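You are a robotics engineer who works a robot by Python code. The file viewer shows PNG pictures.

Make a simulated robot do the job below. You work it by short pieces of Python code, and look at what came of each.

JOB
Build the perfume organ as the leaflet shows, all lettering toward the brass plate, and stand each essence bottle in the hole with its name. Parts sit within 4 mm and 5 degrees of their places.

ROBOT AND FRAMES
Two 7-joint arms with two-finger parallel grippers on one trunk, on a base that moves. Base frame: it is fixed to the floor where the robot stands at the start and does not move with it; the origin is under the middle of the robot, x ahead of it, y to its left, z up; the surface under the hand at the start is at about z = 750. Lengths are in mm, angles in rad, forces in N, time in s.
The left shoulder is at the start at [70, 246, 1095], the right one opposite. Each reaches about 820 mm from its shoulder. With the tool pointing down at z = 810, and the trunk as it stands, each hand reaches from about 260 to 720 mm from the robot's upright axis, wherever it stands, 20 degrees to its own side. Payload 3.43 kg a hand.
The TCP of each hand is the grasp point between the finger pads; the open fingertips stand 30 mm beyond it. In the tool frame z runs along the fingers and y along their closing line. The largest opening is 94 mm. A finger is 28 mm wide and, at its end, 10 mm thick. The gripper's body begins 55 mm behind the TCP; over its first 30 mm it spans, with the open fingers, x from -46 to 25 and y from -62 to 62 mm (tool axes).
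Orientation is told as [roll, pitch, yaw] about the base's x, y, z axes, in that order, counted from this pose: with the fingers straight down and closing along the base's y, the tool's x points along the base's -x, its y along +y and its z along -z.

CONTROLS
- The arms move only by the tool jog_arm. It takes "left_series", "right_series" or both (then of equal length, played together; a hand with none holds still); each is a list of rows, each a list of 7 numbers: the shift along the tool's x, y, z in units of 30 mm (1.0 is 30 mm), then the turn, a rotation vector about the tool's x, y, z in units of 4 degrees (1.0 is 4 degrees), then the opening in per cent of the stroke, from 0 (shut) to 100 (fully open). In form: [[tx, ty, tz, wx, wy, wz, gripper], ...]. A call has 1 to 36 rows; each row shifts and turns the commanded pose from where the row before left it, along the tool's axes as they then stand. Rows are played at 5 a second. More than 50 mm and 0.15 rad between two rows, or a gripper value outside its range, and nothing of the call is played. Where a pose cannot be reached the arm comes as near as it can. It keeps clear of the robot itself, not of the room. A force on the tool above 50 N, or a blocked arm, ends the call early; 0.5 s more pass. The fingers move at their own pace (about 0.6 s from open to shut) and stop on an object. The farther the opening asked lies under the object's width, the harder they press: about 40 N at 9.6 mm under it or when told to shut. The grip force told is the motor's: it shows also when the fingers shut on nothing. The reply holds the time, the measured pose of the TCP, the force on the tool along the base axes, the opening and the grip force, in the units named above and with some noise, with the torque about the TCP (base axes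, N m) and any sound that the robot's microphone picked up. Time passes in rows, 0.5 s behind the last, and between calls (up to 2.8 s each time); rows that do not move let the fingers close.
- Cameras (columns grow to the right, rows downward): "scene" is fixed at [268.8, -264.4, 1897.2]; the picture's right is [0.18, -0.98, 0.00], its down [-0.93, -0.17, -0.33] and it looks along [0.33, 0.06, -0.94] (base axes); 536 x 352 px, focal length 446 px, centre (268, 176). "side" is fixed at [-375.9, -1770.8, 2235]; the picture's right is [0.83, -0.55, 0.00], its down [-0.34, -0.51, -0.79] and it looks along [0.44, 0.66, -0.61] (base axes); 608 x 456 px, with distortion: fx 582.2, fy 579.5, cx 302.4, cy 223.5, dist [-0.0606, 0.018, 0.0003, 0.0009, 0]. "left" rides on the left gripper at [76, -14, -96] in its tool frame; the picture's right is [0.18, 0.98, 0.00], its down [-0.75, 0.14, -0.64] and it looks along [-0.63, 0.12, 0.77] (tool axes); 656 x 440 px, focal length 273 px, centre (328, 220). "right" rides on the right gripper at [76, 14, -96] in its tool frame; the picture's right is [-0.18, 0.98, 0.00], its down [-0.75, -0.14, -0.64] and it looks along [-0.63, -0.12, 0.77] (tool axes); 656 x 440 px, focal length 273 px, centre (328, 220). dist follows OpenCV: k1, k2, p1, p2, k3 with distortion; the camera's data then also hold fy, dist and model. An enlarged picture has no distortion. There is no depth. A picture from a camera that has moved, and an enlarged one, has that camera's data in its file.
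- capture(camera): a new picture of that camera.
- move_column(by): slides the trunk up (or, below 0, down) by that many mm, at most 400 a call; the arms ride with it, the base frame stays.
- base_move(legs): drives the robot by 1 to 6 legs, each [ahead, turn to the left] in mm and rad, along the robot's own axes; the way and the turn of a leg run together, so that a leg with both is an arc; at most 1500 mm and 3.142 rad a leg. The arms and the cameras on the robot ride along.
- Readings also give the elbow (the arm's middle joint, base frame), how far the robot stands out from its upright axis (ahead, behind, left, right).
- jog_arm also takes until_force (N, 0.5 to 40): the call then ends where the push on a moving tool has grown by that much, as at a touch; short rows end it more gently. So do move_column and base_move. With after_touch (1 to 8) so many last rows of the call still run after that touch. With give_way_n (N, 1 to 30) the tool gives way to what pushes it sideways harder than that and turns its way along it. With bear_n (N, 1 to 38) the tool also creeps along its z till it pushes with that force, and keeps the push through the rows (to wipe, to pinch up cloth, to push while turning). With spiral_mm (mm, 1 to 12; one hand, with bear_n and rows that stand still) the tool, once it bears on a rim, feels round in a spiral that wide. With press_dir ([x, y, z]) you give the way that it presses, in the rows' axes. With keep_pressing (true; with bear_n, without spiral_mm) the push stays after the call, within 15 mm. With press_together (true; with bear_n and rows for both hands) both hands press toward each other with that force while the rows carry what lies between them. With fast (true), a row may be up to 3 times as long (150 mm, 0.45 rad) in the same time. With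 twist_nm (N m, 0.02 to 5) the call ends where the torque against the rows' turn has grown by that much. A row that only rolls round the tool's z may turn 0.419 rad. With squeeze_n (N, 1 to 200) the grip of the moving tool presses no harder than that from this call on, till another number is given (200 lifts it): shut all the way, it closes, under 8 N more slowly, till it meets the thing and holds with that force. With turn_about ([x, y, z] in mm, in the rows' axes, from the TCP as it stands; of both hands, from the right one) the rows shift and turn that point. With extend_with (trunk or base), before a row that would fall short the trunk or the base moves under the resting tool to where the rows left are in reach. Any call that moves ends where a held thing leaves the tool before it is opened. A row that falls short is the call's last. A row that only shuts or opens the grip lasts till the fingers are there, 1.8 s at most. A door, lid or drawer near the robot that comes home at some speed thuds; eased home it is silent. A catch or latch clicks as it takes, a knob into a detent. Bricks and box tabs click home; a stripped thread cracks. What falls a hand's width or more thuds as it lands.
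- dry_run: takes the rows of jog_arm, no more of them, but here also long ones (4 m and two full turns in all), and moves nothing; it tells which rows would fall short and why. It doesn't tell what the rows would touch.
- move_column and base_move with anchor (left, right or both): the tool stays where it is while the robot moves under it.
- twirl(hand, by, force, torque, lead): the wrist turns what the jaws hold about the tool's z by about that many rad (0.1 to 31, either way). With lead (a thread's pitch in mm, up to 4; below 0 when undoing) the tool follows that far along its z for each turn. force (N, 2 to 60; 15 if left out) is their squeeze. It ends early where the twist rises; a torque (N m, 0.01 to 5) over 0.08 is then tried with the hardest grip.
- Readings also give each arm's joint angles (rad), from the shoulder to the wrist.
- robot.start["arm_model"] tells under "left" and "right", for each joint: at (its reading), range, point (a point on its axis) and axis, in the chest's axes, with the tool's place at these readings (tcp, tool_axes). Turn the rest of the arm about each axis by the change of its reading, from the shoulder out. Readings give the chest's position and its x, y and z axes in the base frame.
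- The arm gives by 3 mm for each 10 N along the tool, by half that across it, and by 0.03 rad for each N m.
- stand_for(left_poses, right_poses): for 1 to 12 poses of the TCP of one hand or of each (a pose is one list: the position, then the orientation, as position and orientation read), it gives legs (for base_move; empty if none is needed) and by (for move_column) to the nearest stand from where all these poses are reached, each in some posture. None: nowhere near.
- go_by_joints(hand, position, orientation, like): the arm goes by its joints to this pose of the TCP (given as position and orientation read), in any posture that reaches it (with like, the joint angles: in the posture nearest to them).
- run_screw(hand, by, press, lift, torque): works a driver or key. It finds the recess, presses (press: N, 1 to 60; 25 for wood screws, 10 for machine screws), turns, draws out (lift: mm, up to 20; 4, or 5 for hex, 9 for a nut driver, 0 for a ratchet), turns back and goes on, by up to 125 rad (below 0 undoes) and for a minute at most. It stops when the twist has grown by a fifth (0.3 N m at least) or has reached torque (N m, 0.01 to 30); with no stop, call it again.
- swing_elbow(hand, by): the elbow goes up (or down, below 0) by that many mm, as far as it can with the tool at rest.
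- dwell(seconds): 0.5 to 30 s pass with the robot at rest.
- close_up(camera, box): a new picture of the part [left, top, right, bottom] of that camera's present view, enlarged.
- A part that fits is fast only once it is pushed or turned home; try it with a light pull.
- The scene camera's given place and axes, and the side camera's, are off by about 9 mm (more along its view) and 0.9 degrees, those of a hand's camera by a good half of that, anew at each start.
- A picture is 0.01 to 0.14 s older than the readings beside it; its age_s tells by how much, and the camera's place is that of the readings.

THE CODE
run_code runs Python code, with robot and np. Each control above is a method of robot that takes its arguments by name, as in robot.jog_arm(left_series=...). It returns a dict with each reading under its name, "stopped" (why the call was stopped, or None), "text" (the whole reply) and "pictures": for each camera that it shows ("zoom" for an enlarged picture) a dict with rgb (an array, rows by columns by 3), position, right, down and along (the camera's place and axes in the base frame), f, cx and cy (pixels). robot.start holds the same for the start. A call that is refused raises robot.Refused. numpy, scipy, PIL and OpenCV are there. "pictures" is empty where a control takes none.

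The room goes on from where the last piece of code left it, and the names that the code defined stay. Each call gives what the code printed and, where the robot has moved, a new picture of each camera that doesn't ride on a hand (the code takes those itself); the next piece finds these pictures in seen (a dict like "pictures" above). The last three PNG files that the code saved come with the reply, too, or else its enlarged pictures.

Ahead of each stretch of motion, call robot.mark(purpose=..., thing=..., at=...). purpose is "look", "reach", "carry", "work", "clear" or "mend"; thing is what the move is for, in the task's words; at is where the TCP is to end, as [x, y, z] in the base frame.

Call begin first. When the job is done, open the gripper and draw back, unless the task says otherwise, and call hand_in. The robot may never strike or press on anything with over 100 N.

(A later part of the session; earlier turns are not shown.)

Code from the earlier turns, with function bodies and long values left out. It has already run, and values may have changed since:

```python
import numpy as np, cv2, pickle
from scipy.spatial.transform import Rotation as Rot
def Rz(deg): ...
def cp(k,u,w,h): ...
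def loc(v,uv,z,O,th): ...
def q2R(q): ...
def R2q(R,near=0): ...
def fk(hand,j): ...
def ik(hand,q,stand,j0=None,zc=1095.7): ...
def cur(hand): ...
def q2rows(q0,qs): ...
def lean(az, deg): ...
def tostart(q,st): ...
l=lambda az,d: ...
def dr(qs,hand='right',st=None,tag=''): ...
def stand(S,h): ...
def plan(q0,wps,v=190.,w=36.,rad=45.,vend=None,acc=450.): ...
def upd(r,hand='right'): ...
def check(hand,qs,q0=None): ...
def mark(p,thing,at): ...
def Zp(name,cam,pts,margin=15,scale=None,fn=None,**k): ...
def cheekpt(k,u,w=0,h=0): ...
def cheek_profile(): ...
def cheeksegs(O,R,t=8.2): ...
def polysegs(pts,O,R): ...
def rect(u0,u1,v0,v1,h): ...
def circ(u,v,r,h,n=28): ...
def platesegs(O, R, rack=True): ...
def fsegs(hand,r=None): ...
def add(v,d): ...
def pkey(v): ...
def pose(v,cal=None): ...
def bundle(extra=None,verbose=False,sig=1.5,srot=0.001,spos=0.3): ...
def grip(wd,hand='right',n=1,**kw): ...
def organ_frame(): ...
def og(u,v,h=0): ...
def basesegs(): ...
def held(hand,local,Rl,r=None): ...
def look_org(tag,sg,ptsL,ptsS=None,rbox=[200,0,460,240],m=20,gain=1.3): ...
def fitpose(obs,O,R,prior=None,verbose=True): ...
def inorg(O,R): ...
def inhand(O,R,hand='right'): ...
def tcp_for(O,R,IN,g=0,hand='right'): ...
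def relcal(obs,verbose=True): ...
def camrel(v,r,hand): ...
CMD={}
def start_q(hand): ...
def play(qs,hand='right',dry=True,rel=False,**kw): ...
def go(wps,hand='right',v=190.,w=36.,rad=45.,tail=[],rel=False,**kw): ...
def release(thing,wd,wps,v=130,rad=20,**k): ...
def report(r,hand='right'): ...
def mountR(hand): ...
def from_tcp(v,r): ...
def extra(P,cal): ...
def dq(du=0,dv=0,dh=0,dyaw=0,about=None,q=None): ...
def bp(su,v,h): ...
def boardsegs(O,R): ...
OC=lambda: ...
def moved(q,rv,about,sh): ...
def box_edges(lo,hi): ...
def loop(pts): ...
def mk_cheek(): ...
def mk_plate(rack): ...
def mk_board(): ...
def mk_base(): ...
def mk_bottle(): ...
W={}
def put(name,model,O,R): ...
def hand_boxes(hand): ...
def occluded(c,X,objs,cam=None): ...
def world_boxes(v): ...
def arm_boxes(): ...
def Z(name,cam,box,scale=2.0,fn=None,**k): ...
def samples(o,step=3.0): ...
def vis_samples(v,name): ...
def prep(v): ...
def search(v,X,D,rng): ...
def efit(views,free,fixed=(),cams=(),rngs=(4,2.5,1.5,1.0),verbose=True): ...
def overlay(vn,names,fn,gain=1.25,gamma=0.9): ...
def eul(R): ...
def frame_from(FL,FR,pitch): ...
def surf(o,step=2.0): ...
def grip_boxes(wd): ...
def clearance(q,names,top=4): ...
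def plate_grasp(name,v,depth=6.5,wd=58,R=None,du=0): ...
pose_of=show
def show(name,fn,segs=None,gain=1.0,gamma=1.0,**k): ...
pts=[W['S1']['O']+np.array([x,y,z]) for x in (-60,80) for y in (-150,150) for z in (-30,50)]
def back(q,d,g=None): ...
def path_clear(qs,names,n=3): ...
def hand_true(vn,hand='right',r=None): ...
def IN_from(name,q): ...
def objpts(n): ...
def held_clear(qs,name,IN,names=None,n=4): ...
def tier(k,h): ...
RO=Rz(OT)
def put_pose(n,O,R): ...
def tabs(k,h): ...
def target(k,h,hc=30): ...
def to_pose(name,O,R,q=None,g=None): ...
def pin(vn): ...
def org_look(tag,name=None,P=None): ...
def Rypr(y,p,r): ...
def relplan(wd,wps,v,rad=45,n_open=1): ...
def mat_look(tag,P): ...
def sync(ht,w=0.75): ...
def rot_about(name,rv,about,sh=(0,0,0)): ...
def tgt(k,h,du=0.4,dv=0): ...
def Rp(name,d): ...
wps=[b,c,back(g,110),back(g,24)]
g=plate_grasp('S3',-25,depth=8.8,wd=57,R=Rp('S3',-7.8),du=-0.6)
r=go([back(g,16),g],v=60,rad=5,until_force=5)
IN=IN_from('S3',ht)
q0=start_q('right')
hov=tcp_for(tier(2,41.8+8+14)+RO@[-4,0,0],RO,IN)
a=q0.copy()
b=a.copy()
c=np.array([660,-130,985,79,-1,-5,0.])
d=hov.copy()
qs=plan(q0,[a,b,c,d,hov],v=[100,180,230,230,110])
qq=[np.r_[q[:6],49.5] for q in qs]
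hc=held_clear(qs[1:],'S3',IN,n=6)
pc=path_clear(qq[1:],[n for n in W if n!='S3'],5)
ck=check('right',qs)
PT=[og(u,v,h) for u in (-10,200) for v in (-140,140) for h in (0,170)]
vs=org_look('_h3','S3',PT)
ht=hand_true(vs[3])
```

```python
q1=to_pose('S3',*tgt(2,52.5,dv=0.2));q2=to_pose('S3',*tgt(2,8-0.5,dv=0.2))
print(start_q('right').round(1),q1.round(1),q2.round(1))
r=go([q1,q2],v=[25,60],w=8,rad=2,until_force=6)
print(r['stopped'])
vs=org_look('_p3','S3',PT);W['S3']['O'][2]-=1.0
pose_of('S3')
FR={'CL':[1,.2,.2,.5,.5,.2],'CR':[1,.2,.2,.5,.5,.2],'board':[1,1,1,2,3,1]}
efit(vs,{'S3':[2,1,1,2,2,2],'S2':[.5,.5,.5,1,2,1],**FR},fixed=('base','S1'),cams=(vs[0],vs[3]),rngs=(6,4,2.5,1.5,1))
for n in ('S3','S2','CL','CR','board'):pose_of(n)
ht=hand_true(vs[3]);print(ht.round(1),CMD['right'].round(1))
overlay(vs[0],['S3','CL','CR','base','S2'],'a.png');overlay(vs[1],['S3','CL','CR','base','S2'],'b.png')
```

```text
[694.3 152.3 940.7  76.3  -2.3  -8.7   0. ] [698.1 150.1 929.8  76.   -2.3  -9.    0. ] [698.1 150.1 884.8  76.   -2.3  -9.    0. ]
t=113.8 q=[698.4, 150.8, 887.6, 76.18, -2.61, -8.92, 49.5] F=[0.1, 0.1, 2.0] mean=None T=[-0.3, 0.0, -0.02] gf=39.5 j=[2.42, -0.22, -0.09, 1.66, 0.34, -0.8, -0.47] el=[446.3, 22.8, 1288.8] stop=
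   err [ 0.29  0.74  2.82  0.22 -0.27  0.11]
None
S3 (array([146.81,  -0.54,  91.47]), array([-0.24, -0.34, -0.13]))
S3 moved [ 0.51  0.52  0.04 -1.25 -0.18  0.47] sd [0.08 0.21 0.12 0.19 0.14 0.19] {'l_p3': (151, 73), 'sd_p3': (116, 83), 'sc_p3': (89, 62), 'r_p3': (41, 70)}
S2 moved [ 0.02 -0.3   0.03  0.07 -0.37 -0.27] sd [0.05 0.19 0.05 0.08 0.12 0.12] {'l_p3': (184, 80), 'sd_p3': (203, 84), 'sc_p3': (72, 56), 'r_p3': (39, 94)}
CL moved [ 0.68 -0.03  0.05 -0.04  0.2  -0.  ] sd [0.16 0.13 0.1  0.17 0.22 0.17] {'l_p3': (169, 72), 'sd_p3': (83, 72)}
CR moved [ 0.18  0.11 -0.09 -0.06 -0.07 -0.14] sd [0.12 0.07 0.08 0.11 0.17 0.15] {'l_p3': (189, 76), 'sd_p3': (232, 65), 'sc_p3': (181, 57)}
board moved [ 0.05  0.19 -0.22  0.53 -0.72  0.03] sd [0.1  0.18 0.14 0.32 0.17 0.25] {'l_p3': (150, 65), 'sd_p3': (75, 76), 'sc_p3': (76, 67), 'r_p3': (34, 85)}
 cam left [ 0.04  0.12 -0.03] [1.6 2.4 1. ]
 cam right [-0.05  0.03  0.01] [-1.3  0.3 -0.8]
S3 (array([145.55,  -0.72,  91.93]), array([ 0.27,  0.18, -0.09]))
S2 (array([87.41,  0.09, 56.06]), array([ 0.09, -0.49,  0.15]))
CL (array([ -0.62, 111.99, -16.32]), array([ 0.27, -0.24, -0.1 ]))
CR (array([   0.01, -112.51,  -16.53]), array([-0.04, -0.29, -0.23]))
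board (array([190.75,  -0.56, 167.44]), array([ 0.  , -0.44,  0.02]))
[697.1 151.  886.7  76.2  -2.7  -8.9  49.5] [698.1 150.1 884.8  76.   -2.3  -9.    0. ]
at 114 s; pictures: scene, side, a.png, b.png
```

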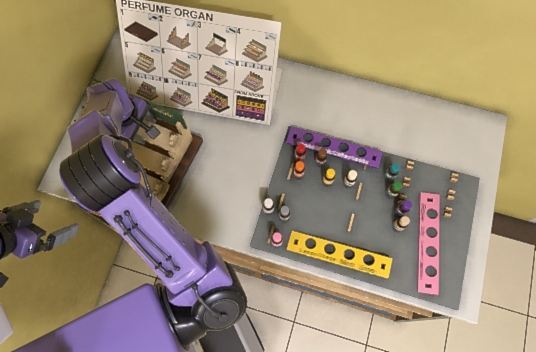

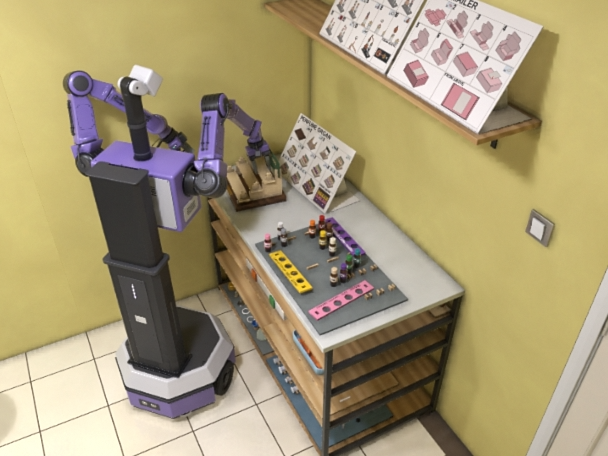

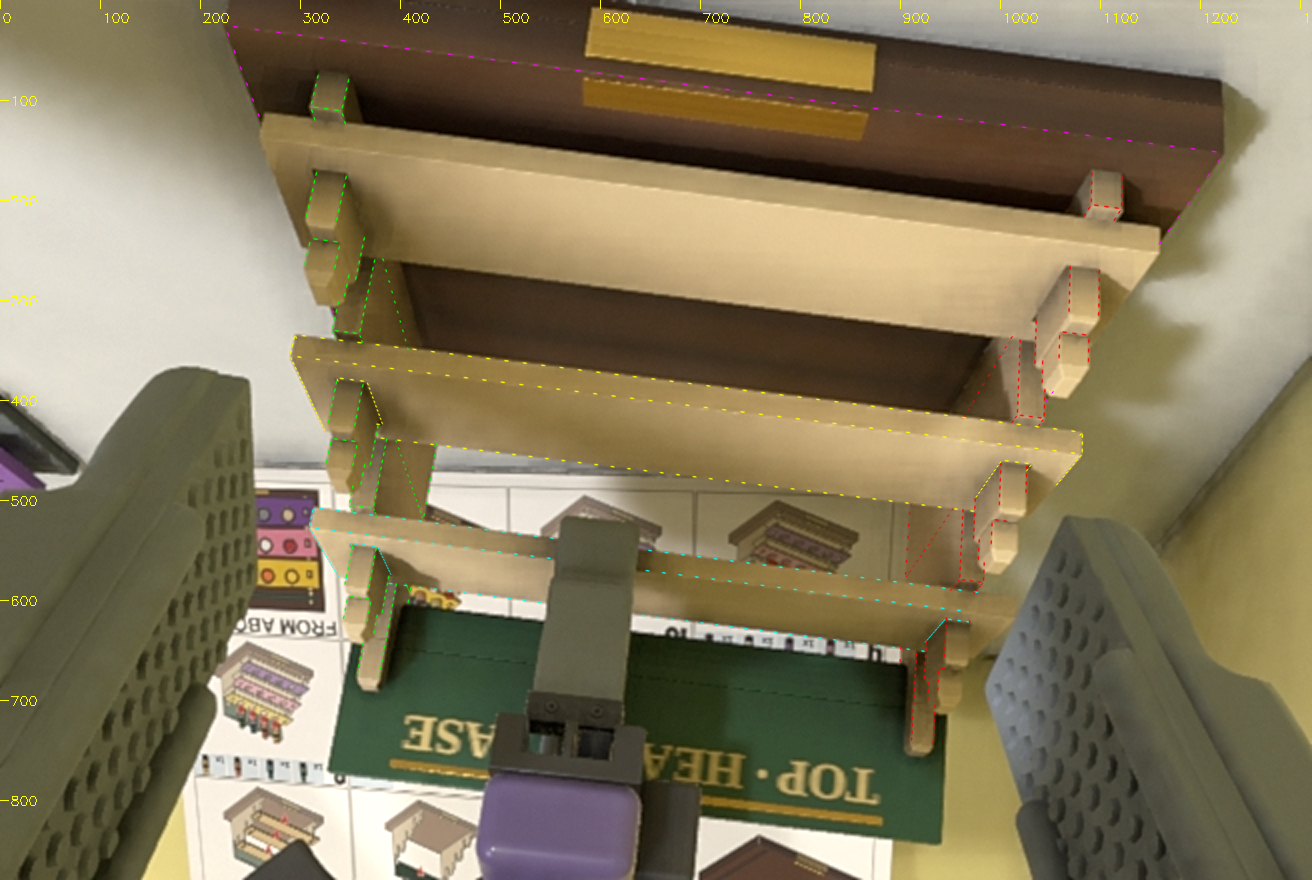

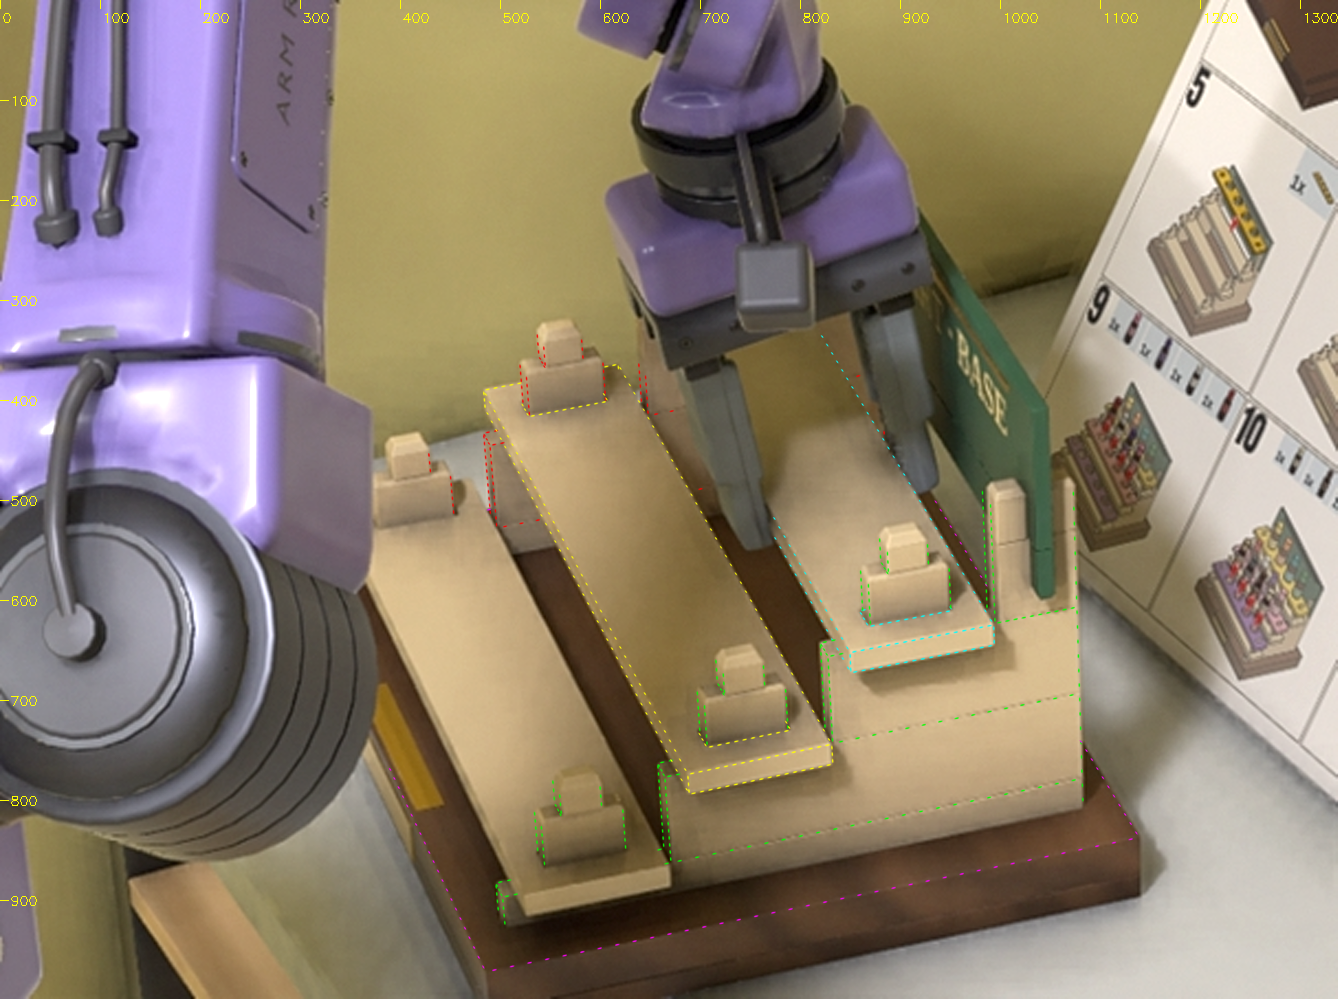

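```python
PY=[W['yellow']['O']+np.array([x,y,z]) for x in (-50,50) for y in (-145,145) for z in (-20,30)]
Zp('sc_y','scene',PY,10);Zp('sd_y','side',PY,10)
efit(['sc_y','sd_y'],{'yellow':[1,1,1,1,1,1]},fixed=('Musk','Jasmine'))
print(W['yellow']['O'].round(1),eul(W['yellow']['R']))
overlay('sc_y',['yellow'],'a.png');overlay('sd_y',['yellow'],'b.png')
MAT=[n for n in W if n not in ('base','CL','CR','board','S1','S2','S3')]
g=plate_grasp('yellow',12,depth=9.5,wd=58,R=Rp('yellow',-7.5),du=-0.6)
print(g.round(1),clearance(g,[n for n in MAT if n!='yellow']),[ (g[:3]+q2R(g)@[x,y,30])[2].round(1) for x in (-14,14) for y in (-38,-28,28,38)])
I3=IN_from('yellow',g);p=tcp_for(tier(2,36.4),RO,I3,g=54);print(p.round(1),clearance(p,['CL','CR','board','S3']))
q0=start_q('right');q0[:3]=(q0[:3]+ht[:3])/2
a=q0.copy();a[:3]+=RO@[-0.7,0,0];a=back(a,95,54)
b=np.array([660,-20,1000,78,-1,-5,56.]);c=np.array([610,-270,950,82,-3,-6,58.])
wps=[b,c,back(g,75),back(g,22)]
qs=list(plan(np.r_[q0[:6],54],[a],v=130))+list(plan(a,wps,v=[230,230,230,130]))
print(len(qs),path_clear(qs,[n for n in W if n not in('yellow',)],4),check('right',qs+[g]))
```

```text
yellow moved [-0.   -0.02 -0.    0.02  0.02  0.1 ] sd [0.05 0.26 0.04 0.05 0.06 0.09] {'sc_y': (332, 98), 'sd_y': (381, 99)}
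[ 490.5 -394.4  776.2] [-6.32 -0.36 -4.17]
[ 488.6 -380.7  795.5   83.9   -5.    -7.4   58. ] [(86.0, 'Jasmine', 'box'), (92.6, 'Musk', 'box'), (94.1, 'Jasmine', 'wrist'), (100.7, 'Musk', 'wrist')] [np.float64(770.1), np.float64(768.7), np.float64(761.1), np.float64(759.7), np.float64(772.1), np.float64(770.7), np.float64(763.1), np.float64(761.7)]
[707.1 186.9 914.   76.2  -1.8  -7.3  54. ] [(2.7, 'board', 'fin-'), (4.9, 'board', 'tip-'), (13.2, 'S3', 'tip+'), (20.7, 'S3', 'tip-')]
24 [((1.1, 'S3', 'tip+'), 0), ((7.7, 'board', 'fin-'), 1), ((11.2, 'board', 'fin-'), 2), ((16.1, 'board', 'tip-'), 3)] right hand would fall short: row 21 (row 21: joint 4 at its end (1 is at the shoulder); short by 43.0 mm and 0.017 rad; another posture of the arm reaches the last pose; with extend_with the robot looks for a place from which the rows are in reach)
at 114 s; pictures: scene, side, a.png, b.png
```

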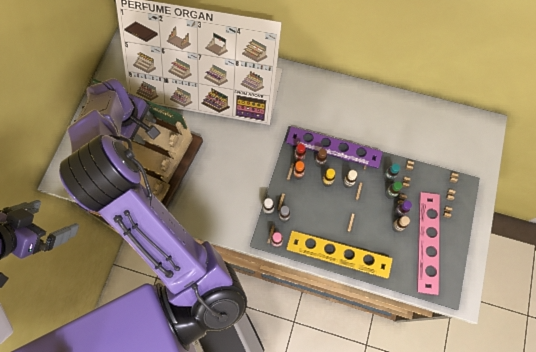

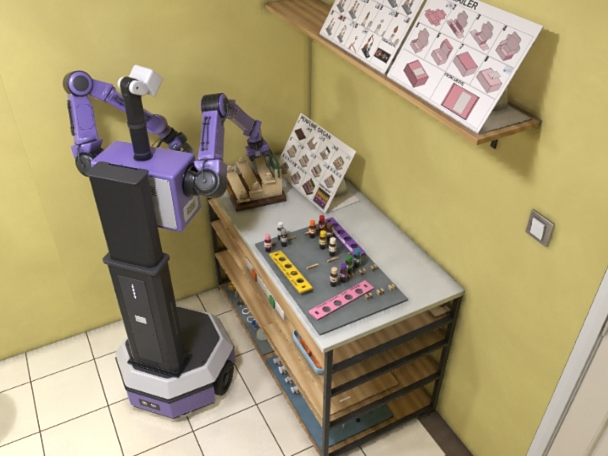

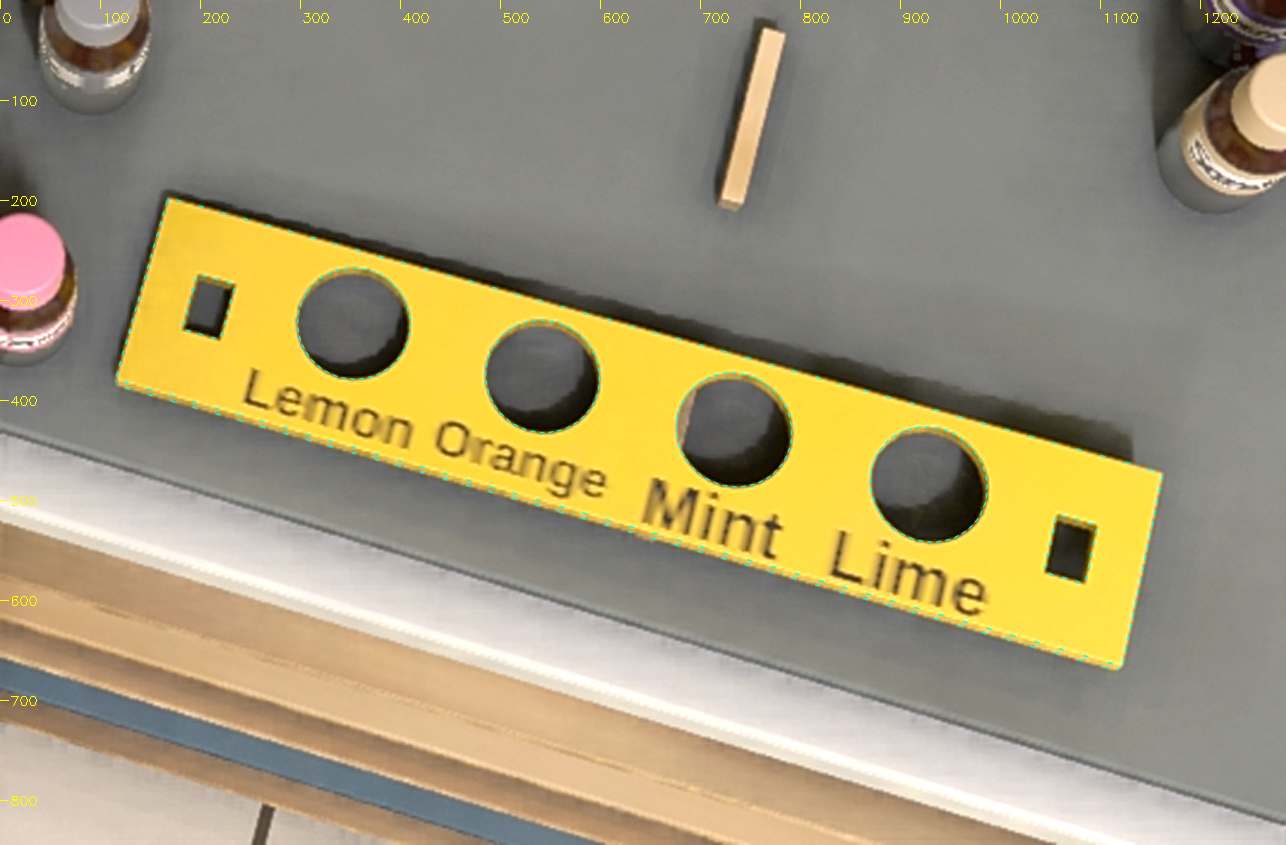

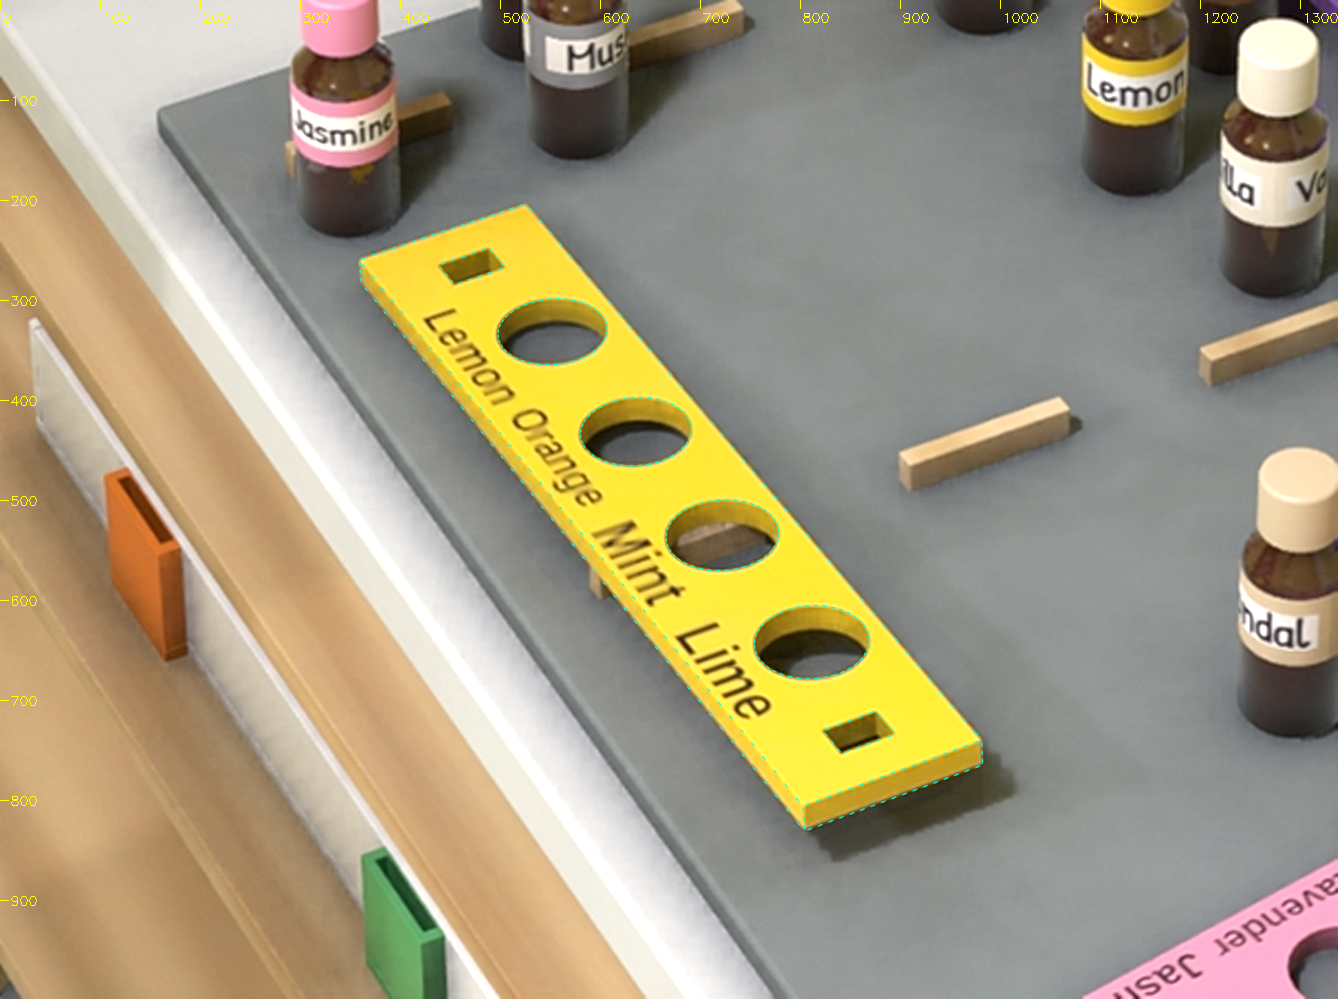

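```python
def Rpr(name,p,r): return W[name]['R']@Rot.from_rotvec(np.radians([0,p,0])).as_matrix()@Rot.from_rotvec(np.radians([r,0,0])).as_matrix()
for v,p_,r_ in [(-33,-7,4),(-33,-7,8),(-33,-6,12),(-33,-6,16)]:
    g=plate_grasp('yellow',v,depth=11,wd=58,R=Rpr('yellow',p_,r_),du=-0.5)
    b=np.array([670,-20,1000,78,-1,-4,56.]);c=np.array([630,-320,945,82,g[4],-4,58.])
    wps=[b,c,back(g,65),back(g,22)]
    qs=list(plan(np.r_[q0[:6],54],[a],v=130))+list(plan(a,wps,v=[230,230,230,130]))
    print(v,p_,r_,g.round(1),len(qs),path_clear(qs[4:],[n for n in W if n not in('yellow',)],2),check('right',qs+[g]))
```

```text
-33 -7 4 [ 484.  -426.8  797.4   84.2   -0.9   -7.3   58. ] 25 [((20.3, 'board', 'tip-'), 0), ((21.7, 'board', 'tip-'), 4)] every row is in reach
-33 -7 8 [ 483.8 -428.1  797.4   84.4    3.    -7.7   58. ] 25 [((20.3, 'board', 'tip-'), 0), ((21.7, 'board', 'tip-'), 4)] every row is in reach
-33 -6 12 [ 484.  -429.5  797.3   84.6    7.1   -7.1   58. ] 25 [((20.3, 'board', 'tip-'), 0), ((21.7, 'board', 'tip-'), 4)] every row is in reach
-33 -6 16 [ 483.9 -430.8  797.1   84.8   11.1   -7.4   58. ] 25 [((20.3, 'board', 'tip-'), 0), ((21.8, 'board', 'tip-'), 4)] every row is in reach
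at 114 s; pictures: scene, side
```

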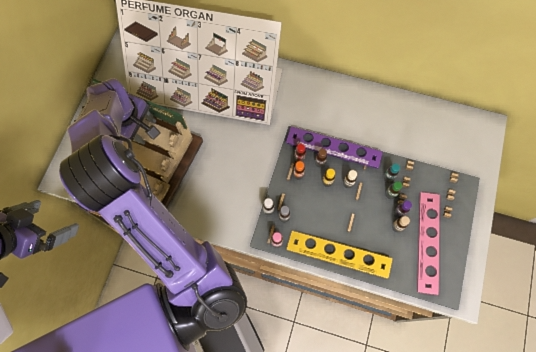

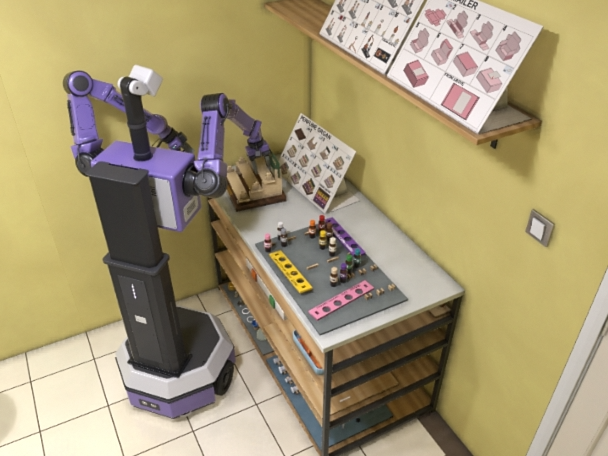

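```python
CMD['right'][:3]=q0[:3]
g=plate_grasp('yellow',-35,depth=11,wd=58,R=Rpr('yellow',-7,6),du=-0.5)
c=np.array([630,-320,945,82,g[4],-4,58.])
release('shelf',54,[a],v=130)
mark('reach','yellow rack',g[:3])
go([b,c,back(g,65),back(g,24)],v=[230,230,230,130])
vs=mat_look('_y',PY)
efit(vs,{'yellow':[.5,.5,.5,.5,.5,.5]},fixed=('Lemon','Musk','Jasmine','Vanilla','Lime','Lavender','Sandal','pink'),cams=(vs[0],))
ht=hand_true(vs[0]);print(ht.round(1),cur('right').round(1),CMD['right'].round(1));print(W['yellow']['O'].round(1),eul(W['yellow']['R']))
overlay(vs[0],['yellow','Lemon','Vanilla','Sandal','pink'],'a.png')
show(vs[1],'b.png',segs=fsegs('right'))
vo=org_look('_o3',None,PT)[:3]
efit(vo,{'S3':[1,1,1,2,2,2],'S2':[.5,.5,.5,1,2,1],'S1':[.5,.5,.5,1,2,1],**FR},fixed=('base',),cams=(vo[0],))
for n in ('S1','S2','S3','CL','CR','board'):pose_of(n)
overlay(vo[0],['S3','CL','CR','base','board'],'c.png')
```

```text
t=116.1 q=[681.1, 154.2, 978.6, 76.31, -2.1, -8.86, 53.6] F=[0.2, 0.8, -0.3] mean=None T=[0.0, 0.01, 0.0] gf=0.0 j=[2.64, -0.18, -0.02, 1.68, 0.32, -1.02, -0.35] el=[414.6, -9.4, 1330.8] stop=
   err [-0.91 -0.36 -0.88  0.35  0.24  0.16]
t=121.7 q=[482.8, -431.8, 822.5, 84.39, 1.27, -7.09, 57.8] F=[-0.1, -0.4, -0.8] mean=None T=[0.0, 0.03, -0.02] gf=0.0 j=[1.42, 0.5, -1.27, 2.24, 2.52, -1.89, -2.99] el=[607.3, -133.9, 1054.0] stop=
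   err [ 2.25 -1.93  1.16  0.08  0.22  0.39]
yellow moved [-0.01  0.07 -0.01 -0.05 -0.06  0.07] sd [0.07 0.27 0.05 0.09 0.12 0.15] {'r_y': (200, 88), 'sd_y': (250, 98), 'sc_y': (74, 100)}
 cam right [-0.02  0.01 -0.02] [-1.   0.5 -1.5]
[ 481.9 -431.4  821.    84.4    1.2   -7.1   57.8] [ 482.8 -431.8  822.5   84.4    1.3   -7.1   57.8] [ 480.6 -429.9  821.3   84.3    1.1   -7.5   58. ]
[ 490.4 -394.5  776.2] [-6.33 -0.29 -4.18]
S3 moved [-0.19 -0.74 -0.03  0.07  0.2  -0.34] sd [0.07 0.2  0.07 0.12 0.14 0.2 ] {'l_o3': (167, 86), 'sd_o3': (10, 70), 'sc_o3': (168, 67)}
S2 moved [ 0.05 -0.15 -0.07  0.04  0.03  0.42] sd [0.07 0.2  0.07 0.12 0.12 0.17] {'l_o3': (185, 75), 'sc_o3': (161, 63)}
S1 moved [ 0.03 -0.22 -0.07  0.19 -0.03  0.17] sd [0.06 0.2  0.05 0.1  0.12 0.16] {'l_o3': (189, 76), 'sd_o3': (68, 82), 'sc_o3': (173, 62)}
CL moved [-0.2  -0.04  0.04 -0.   -0.12  0.02] sd [0.17 0.11 0.1  0.15 0.21 0.17] {'l_o3': (173, 66), 'sd_o3': (27, 22), 'sc_o3': (182, 57)}
CR moved [-0.03  0.17  0.03 -0.1   0.13 -0.06] sd [0.13 0.1  0.07 0.13 0.17 0.16] {'l_o3': (186, 76), 'sd_o3': (38, 50), 'sc_o3': (243, 53)}
board moved [-0.05  0.18  0.17 -0.02  0.46  0.56] sd [0.09 0.16 0.06 0.15 0.19 0.26] {'l_o3': (192, 61), 'sd_o3': (41, 7), 'sc_o3': (168, 75)}
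 cam left [ 0.14 -0.02  0.01] [1.3 1.7 0.3]
S1 (array([29.52, -0.81, 21.28]), array([ 0.16, -0.78, -0.1 ]))
S2 (array([87.44,  0.12, 56.49]), array([ 0.14, -0.65,  0.08]))
S3 (array([145.62,  -0.51,  91.59]), array([ 0.08, -0.56, -0.12]))
CL (array([ -0.62, 111.87, -16.3 ]), array([ 0.08, -0.28, -0.06]))
CR (array([  -0.09, -112.38,  -16.59]), array([-0.06, -0.11, -0.2 ]))
board (array([190.72,  -0.1 , 168.  ]), array([-0.05, -0.25,  0.18]))
at 122 s; pictures: scene, side, a.png, b.png, c.png
```

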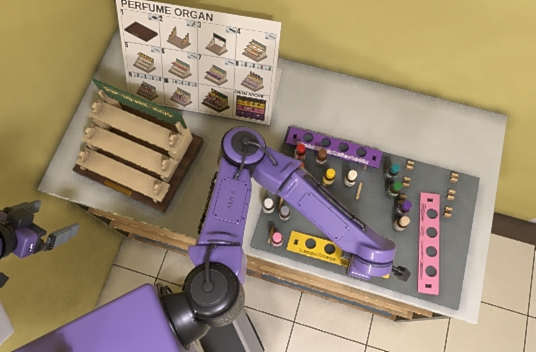

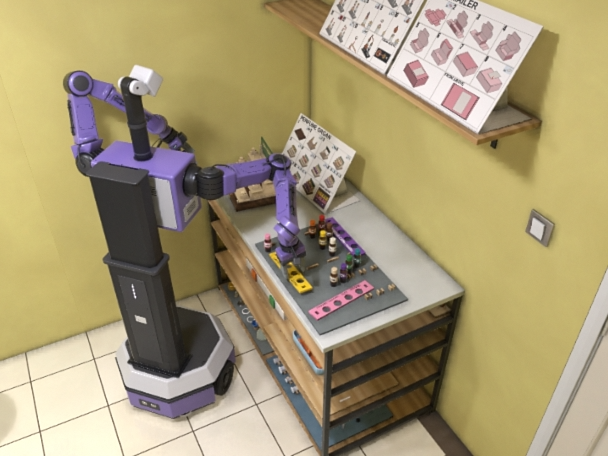

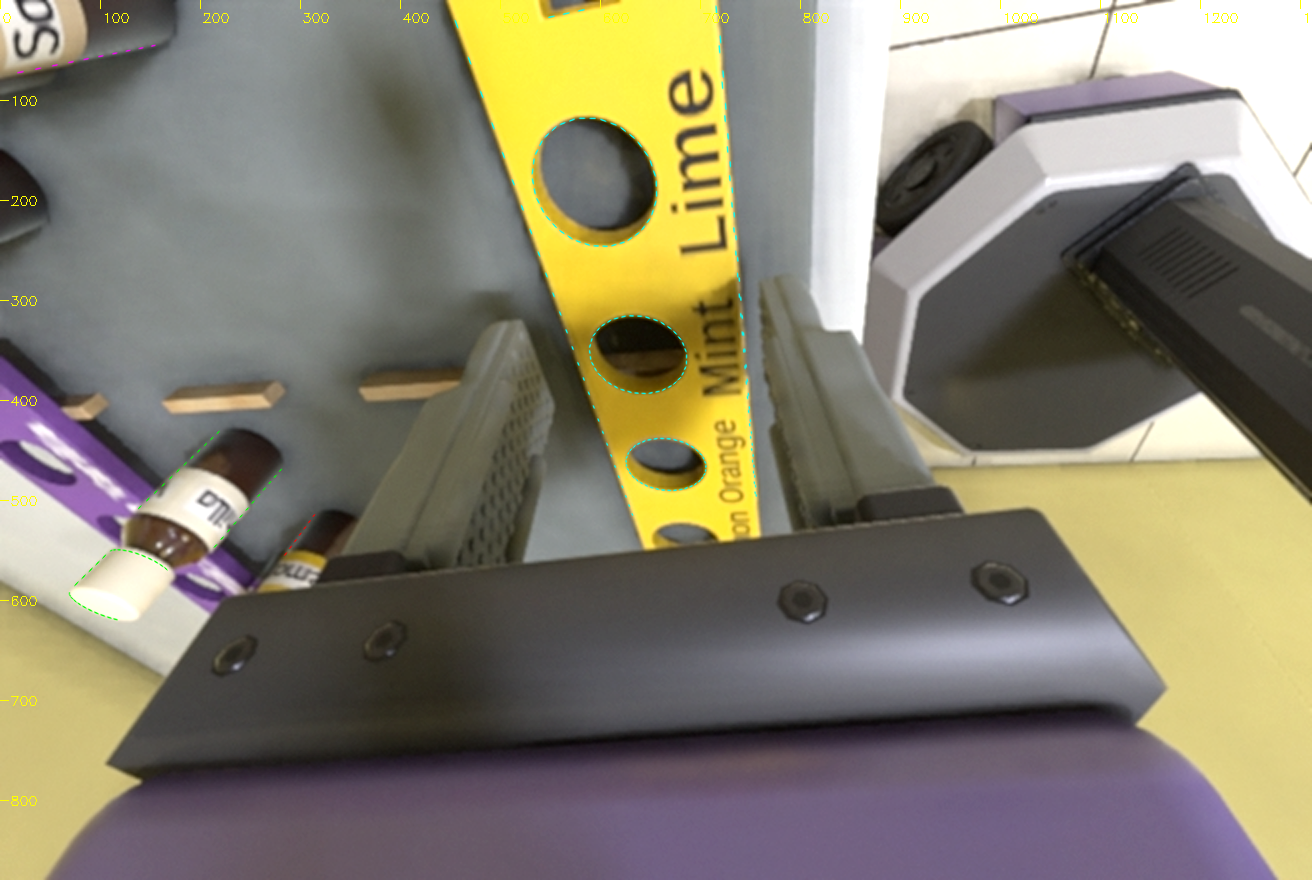

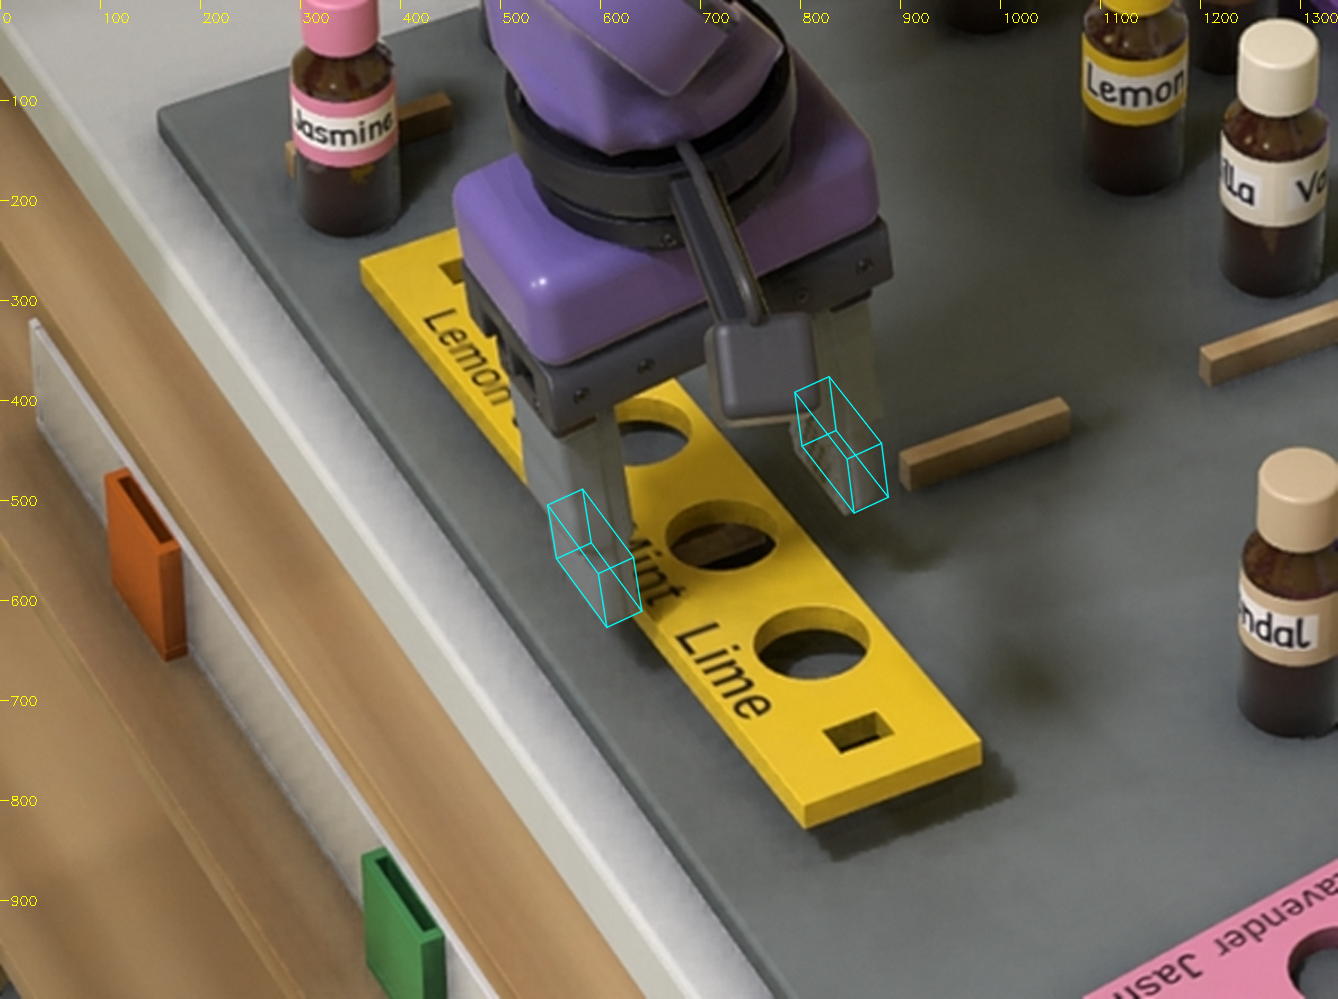

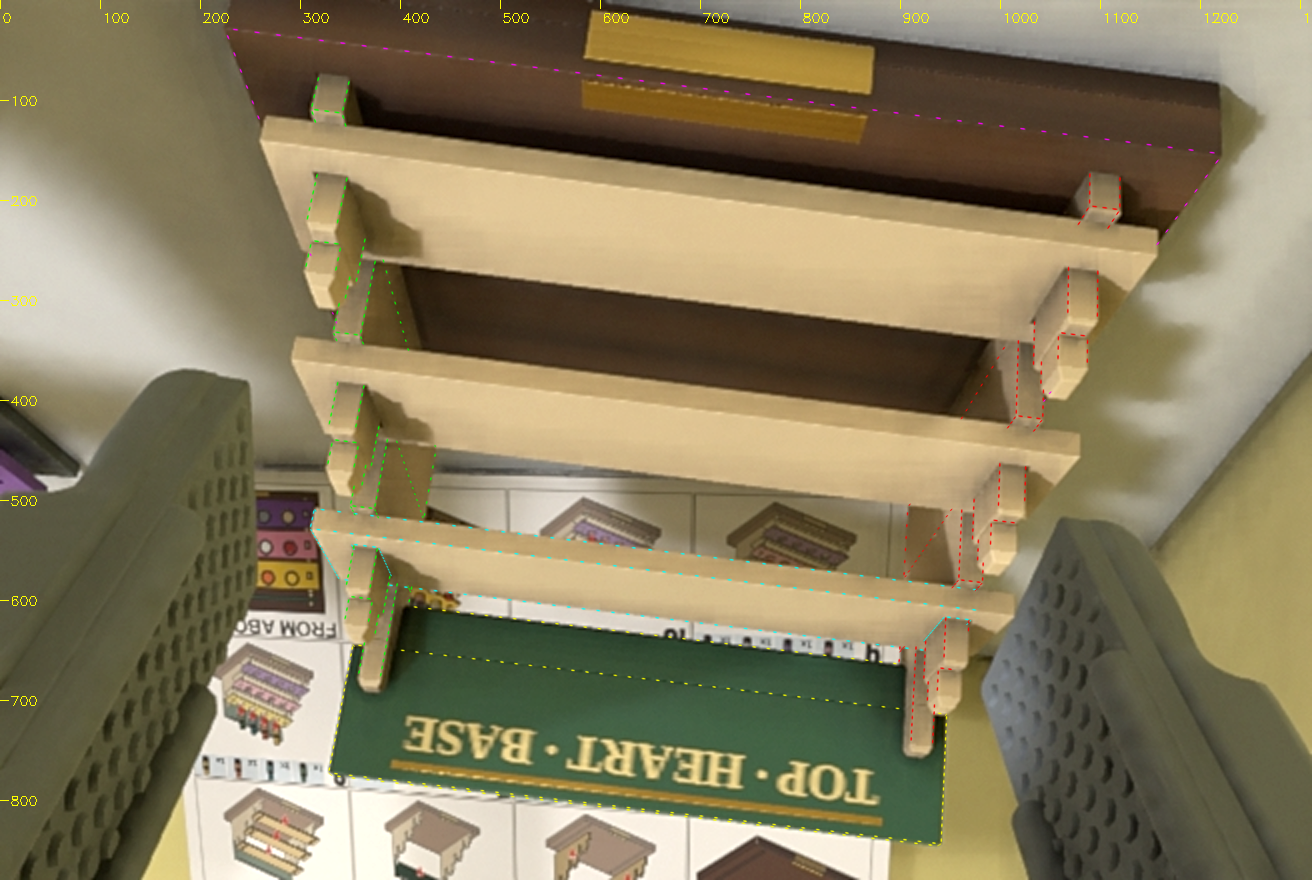

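```python
sync(ht,0.8)
g=plate_grasp('yellow',-35.5,depth=11,wd=58,R=Rpr('yellow',-7,6),du=-0.5)
r=go([back(g,16),g],v=60,rad=5,until_force=5)
print(r['stopped'])
grip(0)
vs=mat_look('_yg',PY)
efit(vs,{'yellow':[1,2,1,1,1,1]},fixed=('Lemon','Musk','Jasmine','Vanilla','Lime','Lavender','Sandal','pink','purple'),cams=(vs[0],))
ht=hand_true(vs[0]);print(ht.round(1),cur('right').round(1),CMD['right'].round(1));print(W['yellow']['O'].round(1),eul(W['yellow']['R']))
IN=IN_from('yellow',ht);print(IN[0].round(2),IN[1].round(3))
overlay(vs[0],['yellow','Lemon','Vanilla','Sandal','pink'],'a.png')
sync(ht,0.5)
q0=start_q('right')
hov=tcp_for(tier(2,41.8+8+14)+RO@[-4,0,0],RO,IN)
a=q0.copy();a[:3]+=[3,-2,30]
for b,c in [([560,-420,900],[690,-200,985]),([600,-430,900],[740,-250,985]),([540,-440,890],[730,-380,960])]:
    b=np.array([*b,83,4,-3,0.]);c=np.array([*c,79,4,-4,0.])
    d=hov.copy();d[:3]+=RO@[-10,0,50]
    qs=plan(q0,[a,b,c,d,hov],v=[100,180,230,230,110])
    print(hov.round(1),len(qs),held_clear(qs[1:],'yellow',IN,n=4),check('right',qs))
```

```text
t=123.1 q=[482.3, -430.9, 799.1, 84.28, 1.13, -7.19, 57.8] F=[0.0, 0.1, -0.3] mean=None T=[0.0, 0.03, 0.03] gf=0.1 j=[1.38, 0.5, -1.18, 2.22, 2.56, -1.84, -3.01] el=[602.5, -134.7, 1041.6] stop=
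   err [-1.28 -0.93  1.44 -0.01  0.08  0.22]
None
t=123.9 q=[482.0, -430.7, 799.1, 84.41, 0.88, -7.57, 49.5] F=[0.0, 0.2, 0.2] mean=[-0.29, 0.05, 0.23] T=[0.04, 0.04, 0.0] gf=39.8 j=[1.39, 0.5, -1.18, 2.22, 2.57, -1.84, -3.02] el=[606.2, -139.1, 1041.8] stop=
yellow moved [ 0.31 -0.16 -0.46 -0.83  0.2   0.22] sd [0.09 0.36 0.05 0.11 0.16 0.2 ] {'r_yg': (156, 83), 'sd_yg': (199, 95), 'sc_yg': (48, 100)}
 cam right [-0.07 -0.12 -0.  ] [ 0.4  0.6 -2.6]
[ 482.6 -430.2  796.5   84.4    0.8   -7.7   49.5] [ 482.  -430.7  799.1   84.4    0.9   -7.6   49.5] [ 483.6 -430.   797.7   84.3    1.    -7.4   58. ]
[ 489.7 -394.2  776.4] [-6.78 -0.48 -3.87]
[-35.99  -0.78  21.28] [[ 0.022 -0.995 -0.095]
 [-0.992 -0.01  -0.124]
 [ 0.123  0.097 -0.988]]
[692.  139.3 938.6  77.1   3.7  -8.2   0. ] 21 [(8.4, 'Musk', 2), (8.6, 'CL', 19), (9.9, 'CR', 19), (14.2, 'Jasmine', 0)] right hand would fall short: row 13, 14, 15, 16, 17, 18, 19 (row 13: the arm would meet the robot's body; short by 37.0 mm and 0.0 rad; another posture of the arm reaches the last pose; with extend_with the robot looks for a place from which the rows are in reach)
[692.  139.3 938.6  77.1   3.7  -8.2   0. ] 22 [(8.6, 'CL', 20), (9.9, 'CR', 20), (11.8, 'Musk', 2), (14.7, 'Jasmine', 0)] right hand would fall short: row 14, 15, 16, 17, 18, 19, 20 (row 14: the arm would meet the robot's body; short by 6.0 mm and 0.0 rad; another posture of the arm reaches the last pose; with extend_with the robot looks for a place from which the rows are in reach)
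[692.  139.3 938.6  77.1   3.7  -8.2   0. ] 23 [(5.0, 'board', 13), (8.6, 'CL', 21), (9.9, 'CR', 21), (15.7, 'Jasmine', 0)] right hand would fall short: row 15, 16, 17, 18, 19, 20, 21 (row 15: the arm would meet the robot's body; short by 31.0 mm and 0.0 rad; another posture of the arm reaches the last pose; with extend_with the robot looks for a place from which the rows are in reach)
at 124 s; pictures: scene, side, a.png
```

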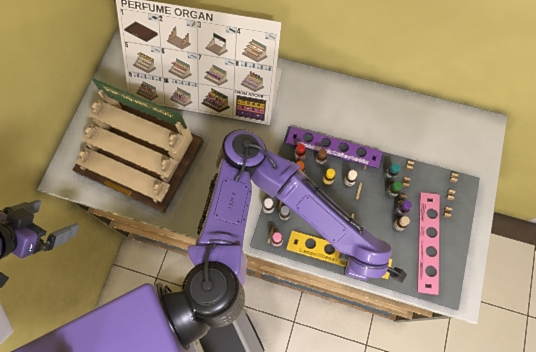

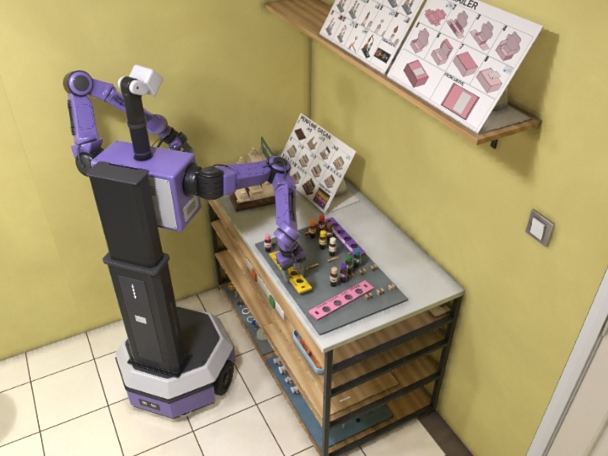

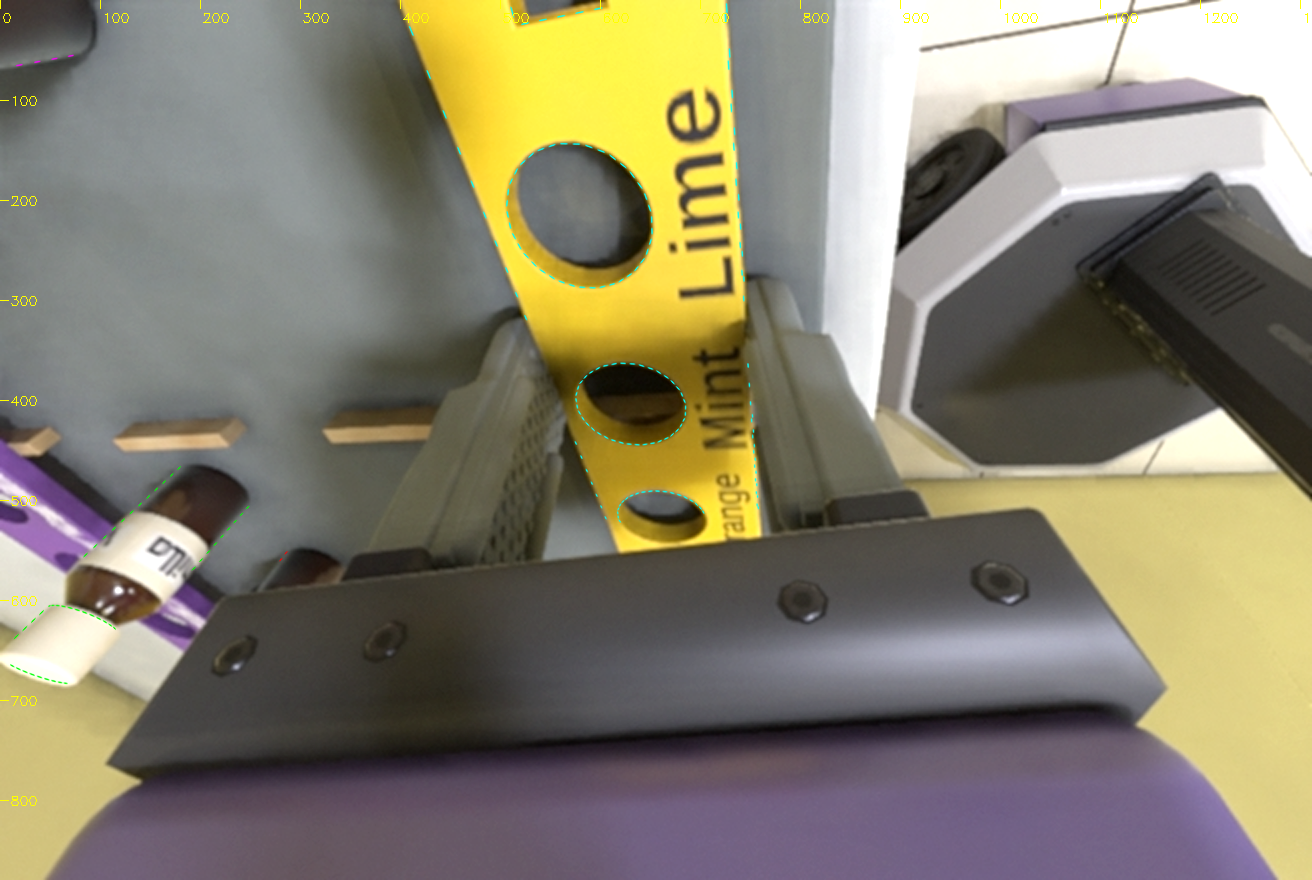

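```python
print([ (np.round(j['range'],2)) for j in robot.start['arm_model']['right']['joints']] if 'joints' in robot.start['arm_model']['right'] else robot.start['arm_model']['right'])
a=q0.copy();a[:3]+=[3,-4,32]
b=np.array([545,-440,900,83,3,-4,0.]);c=np.array([650,-340,950,81,3.5,-4,0.])
qs=plan(q0,[a,b,c],v=[100,180,200])
hc=held_clear(qs[1:],'yellow',IN,n=4);print(len(qs),hc,check('right',qs))
assert hc[0][0]>10
mark('carry','yellow rack',tcp_for(tier(2,36.4),RO,IN)[:3])
play(qs)
r=robot.swing_elbow(hand='right',by=260);upd(r);print(r['text'])
```

```text
{'at': [2.95694, -0.01501, -0.27297, 1.77587, 0.47106, -1.41075, 0.11118], 'range': [[-1.15192, 2.96706], [-0.40143, 2.56563], [-2.56563, 2.56563], [0.03491, 2.51327], [-2.86234, 2.86234], [-2.86234, 2.86234], [-3.00197, 3.00197]], 'point': [[69.8, -177.0, 0.1], [69.8, -246.2, 0.1], [85.8, -244.9, 85.5], [151.0, -249.8, 279.6], [257.4, -279.6, 267.6], [459.8, -340.3, 183.6], [459.9, -340.3, 128.6]], 'axis': [[0.0, -1.0, 0.0001], [0.983, 0.0, -0.1834], [0.1834, 0.015, 0.9829], [0.2624, 0.9629, -0.0637], [0.8902, -0.267, -0.3692], [0.0964, -0.8607, -0.4999], [0.0005, -0.0002, -1.0]], 'slides': [False, False, False, False, False, False, False], 'tcp': [459.9, -340.4, -6.4], 'tool_axes': [[-1.0, -0.0001, -0.0005], [-0.0001, 1.0, -0.0002], [0.0005, -0.0002, -1.0]]}
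10 [(17.0, 'Jasmine', 0), (20.6, 'Musk', 1), (42.1, 'Sandal', 3), (57.6, 'Lily', 4)] every row is in reach
t=126.4 q=[649.6, -339.9, 950.8, 81.42, 3.42, -3.87, 49.5] F=[-0.2, 0.6, -0.3] mean=None T=[-0.01, -0.02, 0.01] gf=40.3 j=[1.66, 0.09, -1.66, 2.05, 2.2, -2.03, -2.22] el=[576.5, -22.8, 1128.9] stop=
   err [-0.4   0.1   0.8   0.42 -0.08  0.13]
t=128.6 q=[649.9, -339.8, 951.1, 80.85, 3.32, -3.9, 49.5] F=[-0.2, 0.2, -0.3] mean=None T=[0.02, 0.0, 0.01] gf=39.6 j=[2.83, 0.24, -1.25, 2.05, 0.68, -0.92, -2.07] el=[450.6, -170.7, 1355.4] stop=
   {'right hand out of reach, approached as far as the arm can': 'row 1'}
clock: 128.6
left_position: [405.4, 243.4, 993.4]
left_orientation: [-0.003, -0.612, -0.334]
left_ft_force: [0.0, -0.3, 0.3]
left_wrist_torque: [-0.03, -0.01, 0.02]
left_grip_width: 93.9
left_finger_force: 0.1
left_joint angles: [2.897, 0.269, 0.625, 2.365, -0.321, -0.215, -0.112]
left_elbow: [52.6, 341.0, 1364.5]
right_position: [649.9, -339.8, 951.1]
right_orientation: [-0.058, -0.068, 1.413]
right_ft_force: [-0.2, 0.2, -0.3]
right_wrist_torque: [0.02, 0.0, 0.01]
right_grip_width: 49.5
right_finger_force: 39.6
right_joint angles: [2.831, 0.239, -1.25, 2.046, 0.682, -0.925, -2.066]
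right_elbow: [450.6, -170.7, 1355.4]
right hand out of reach, approached as far as the arm can: row 1
trunk travel left (down, up): [-675.0, 165.0]
robot x, y, heading: [110.9, 0.2, 0.66]
stands out: [445.0, 272.0, 379.0, 663.0]
chest position: [112.5, 0.8, 1095.5]
chest axes: [[0.7888, 0.6146, -0.0005], [-0.6146, 0.7888, 0.0001], [0.0004, 0.0003, 1.0]]
at 129 s; pictures: scene, side
```

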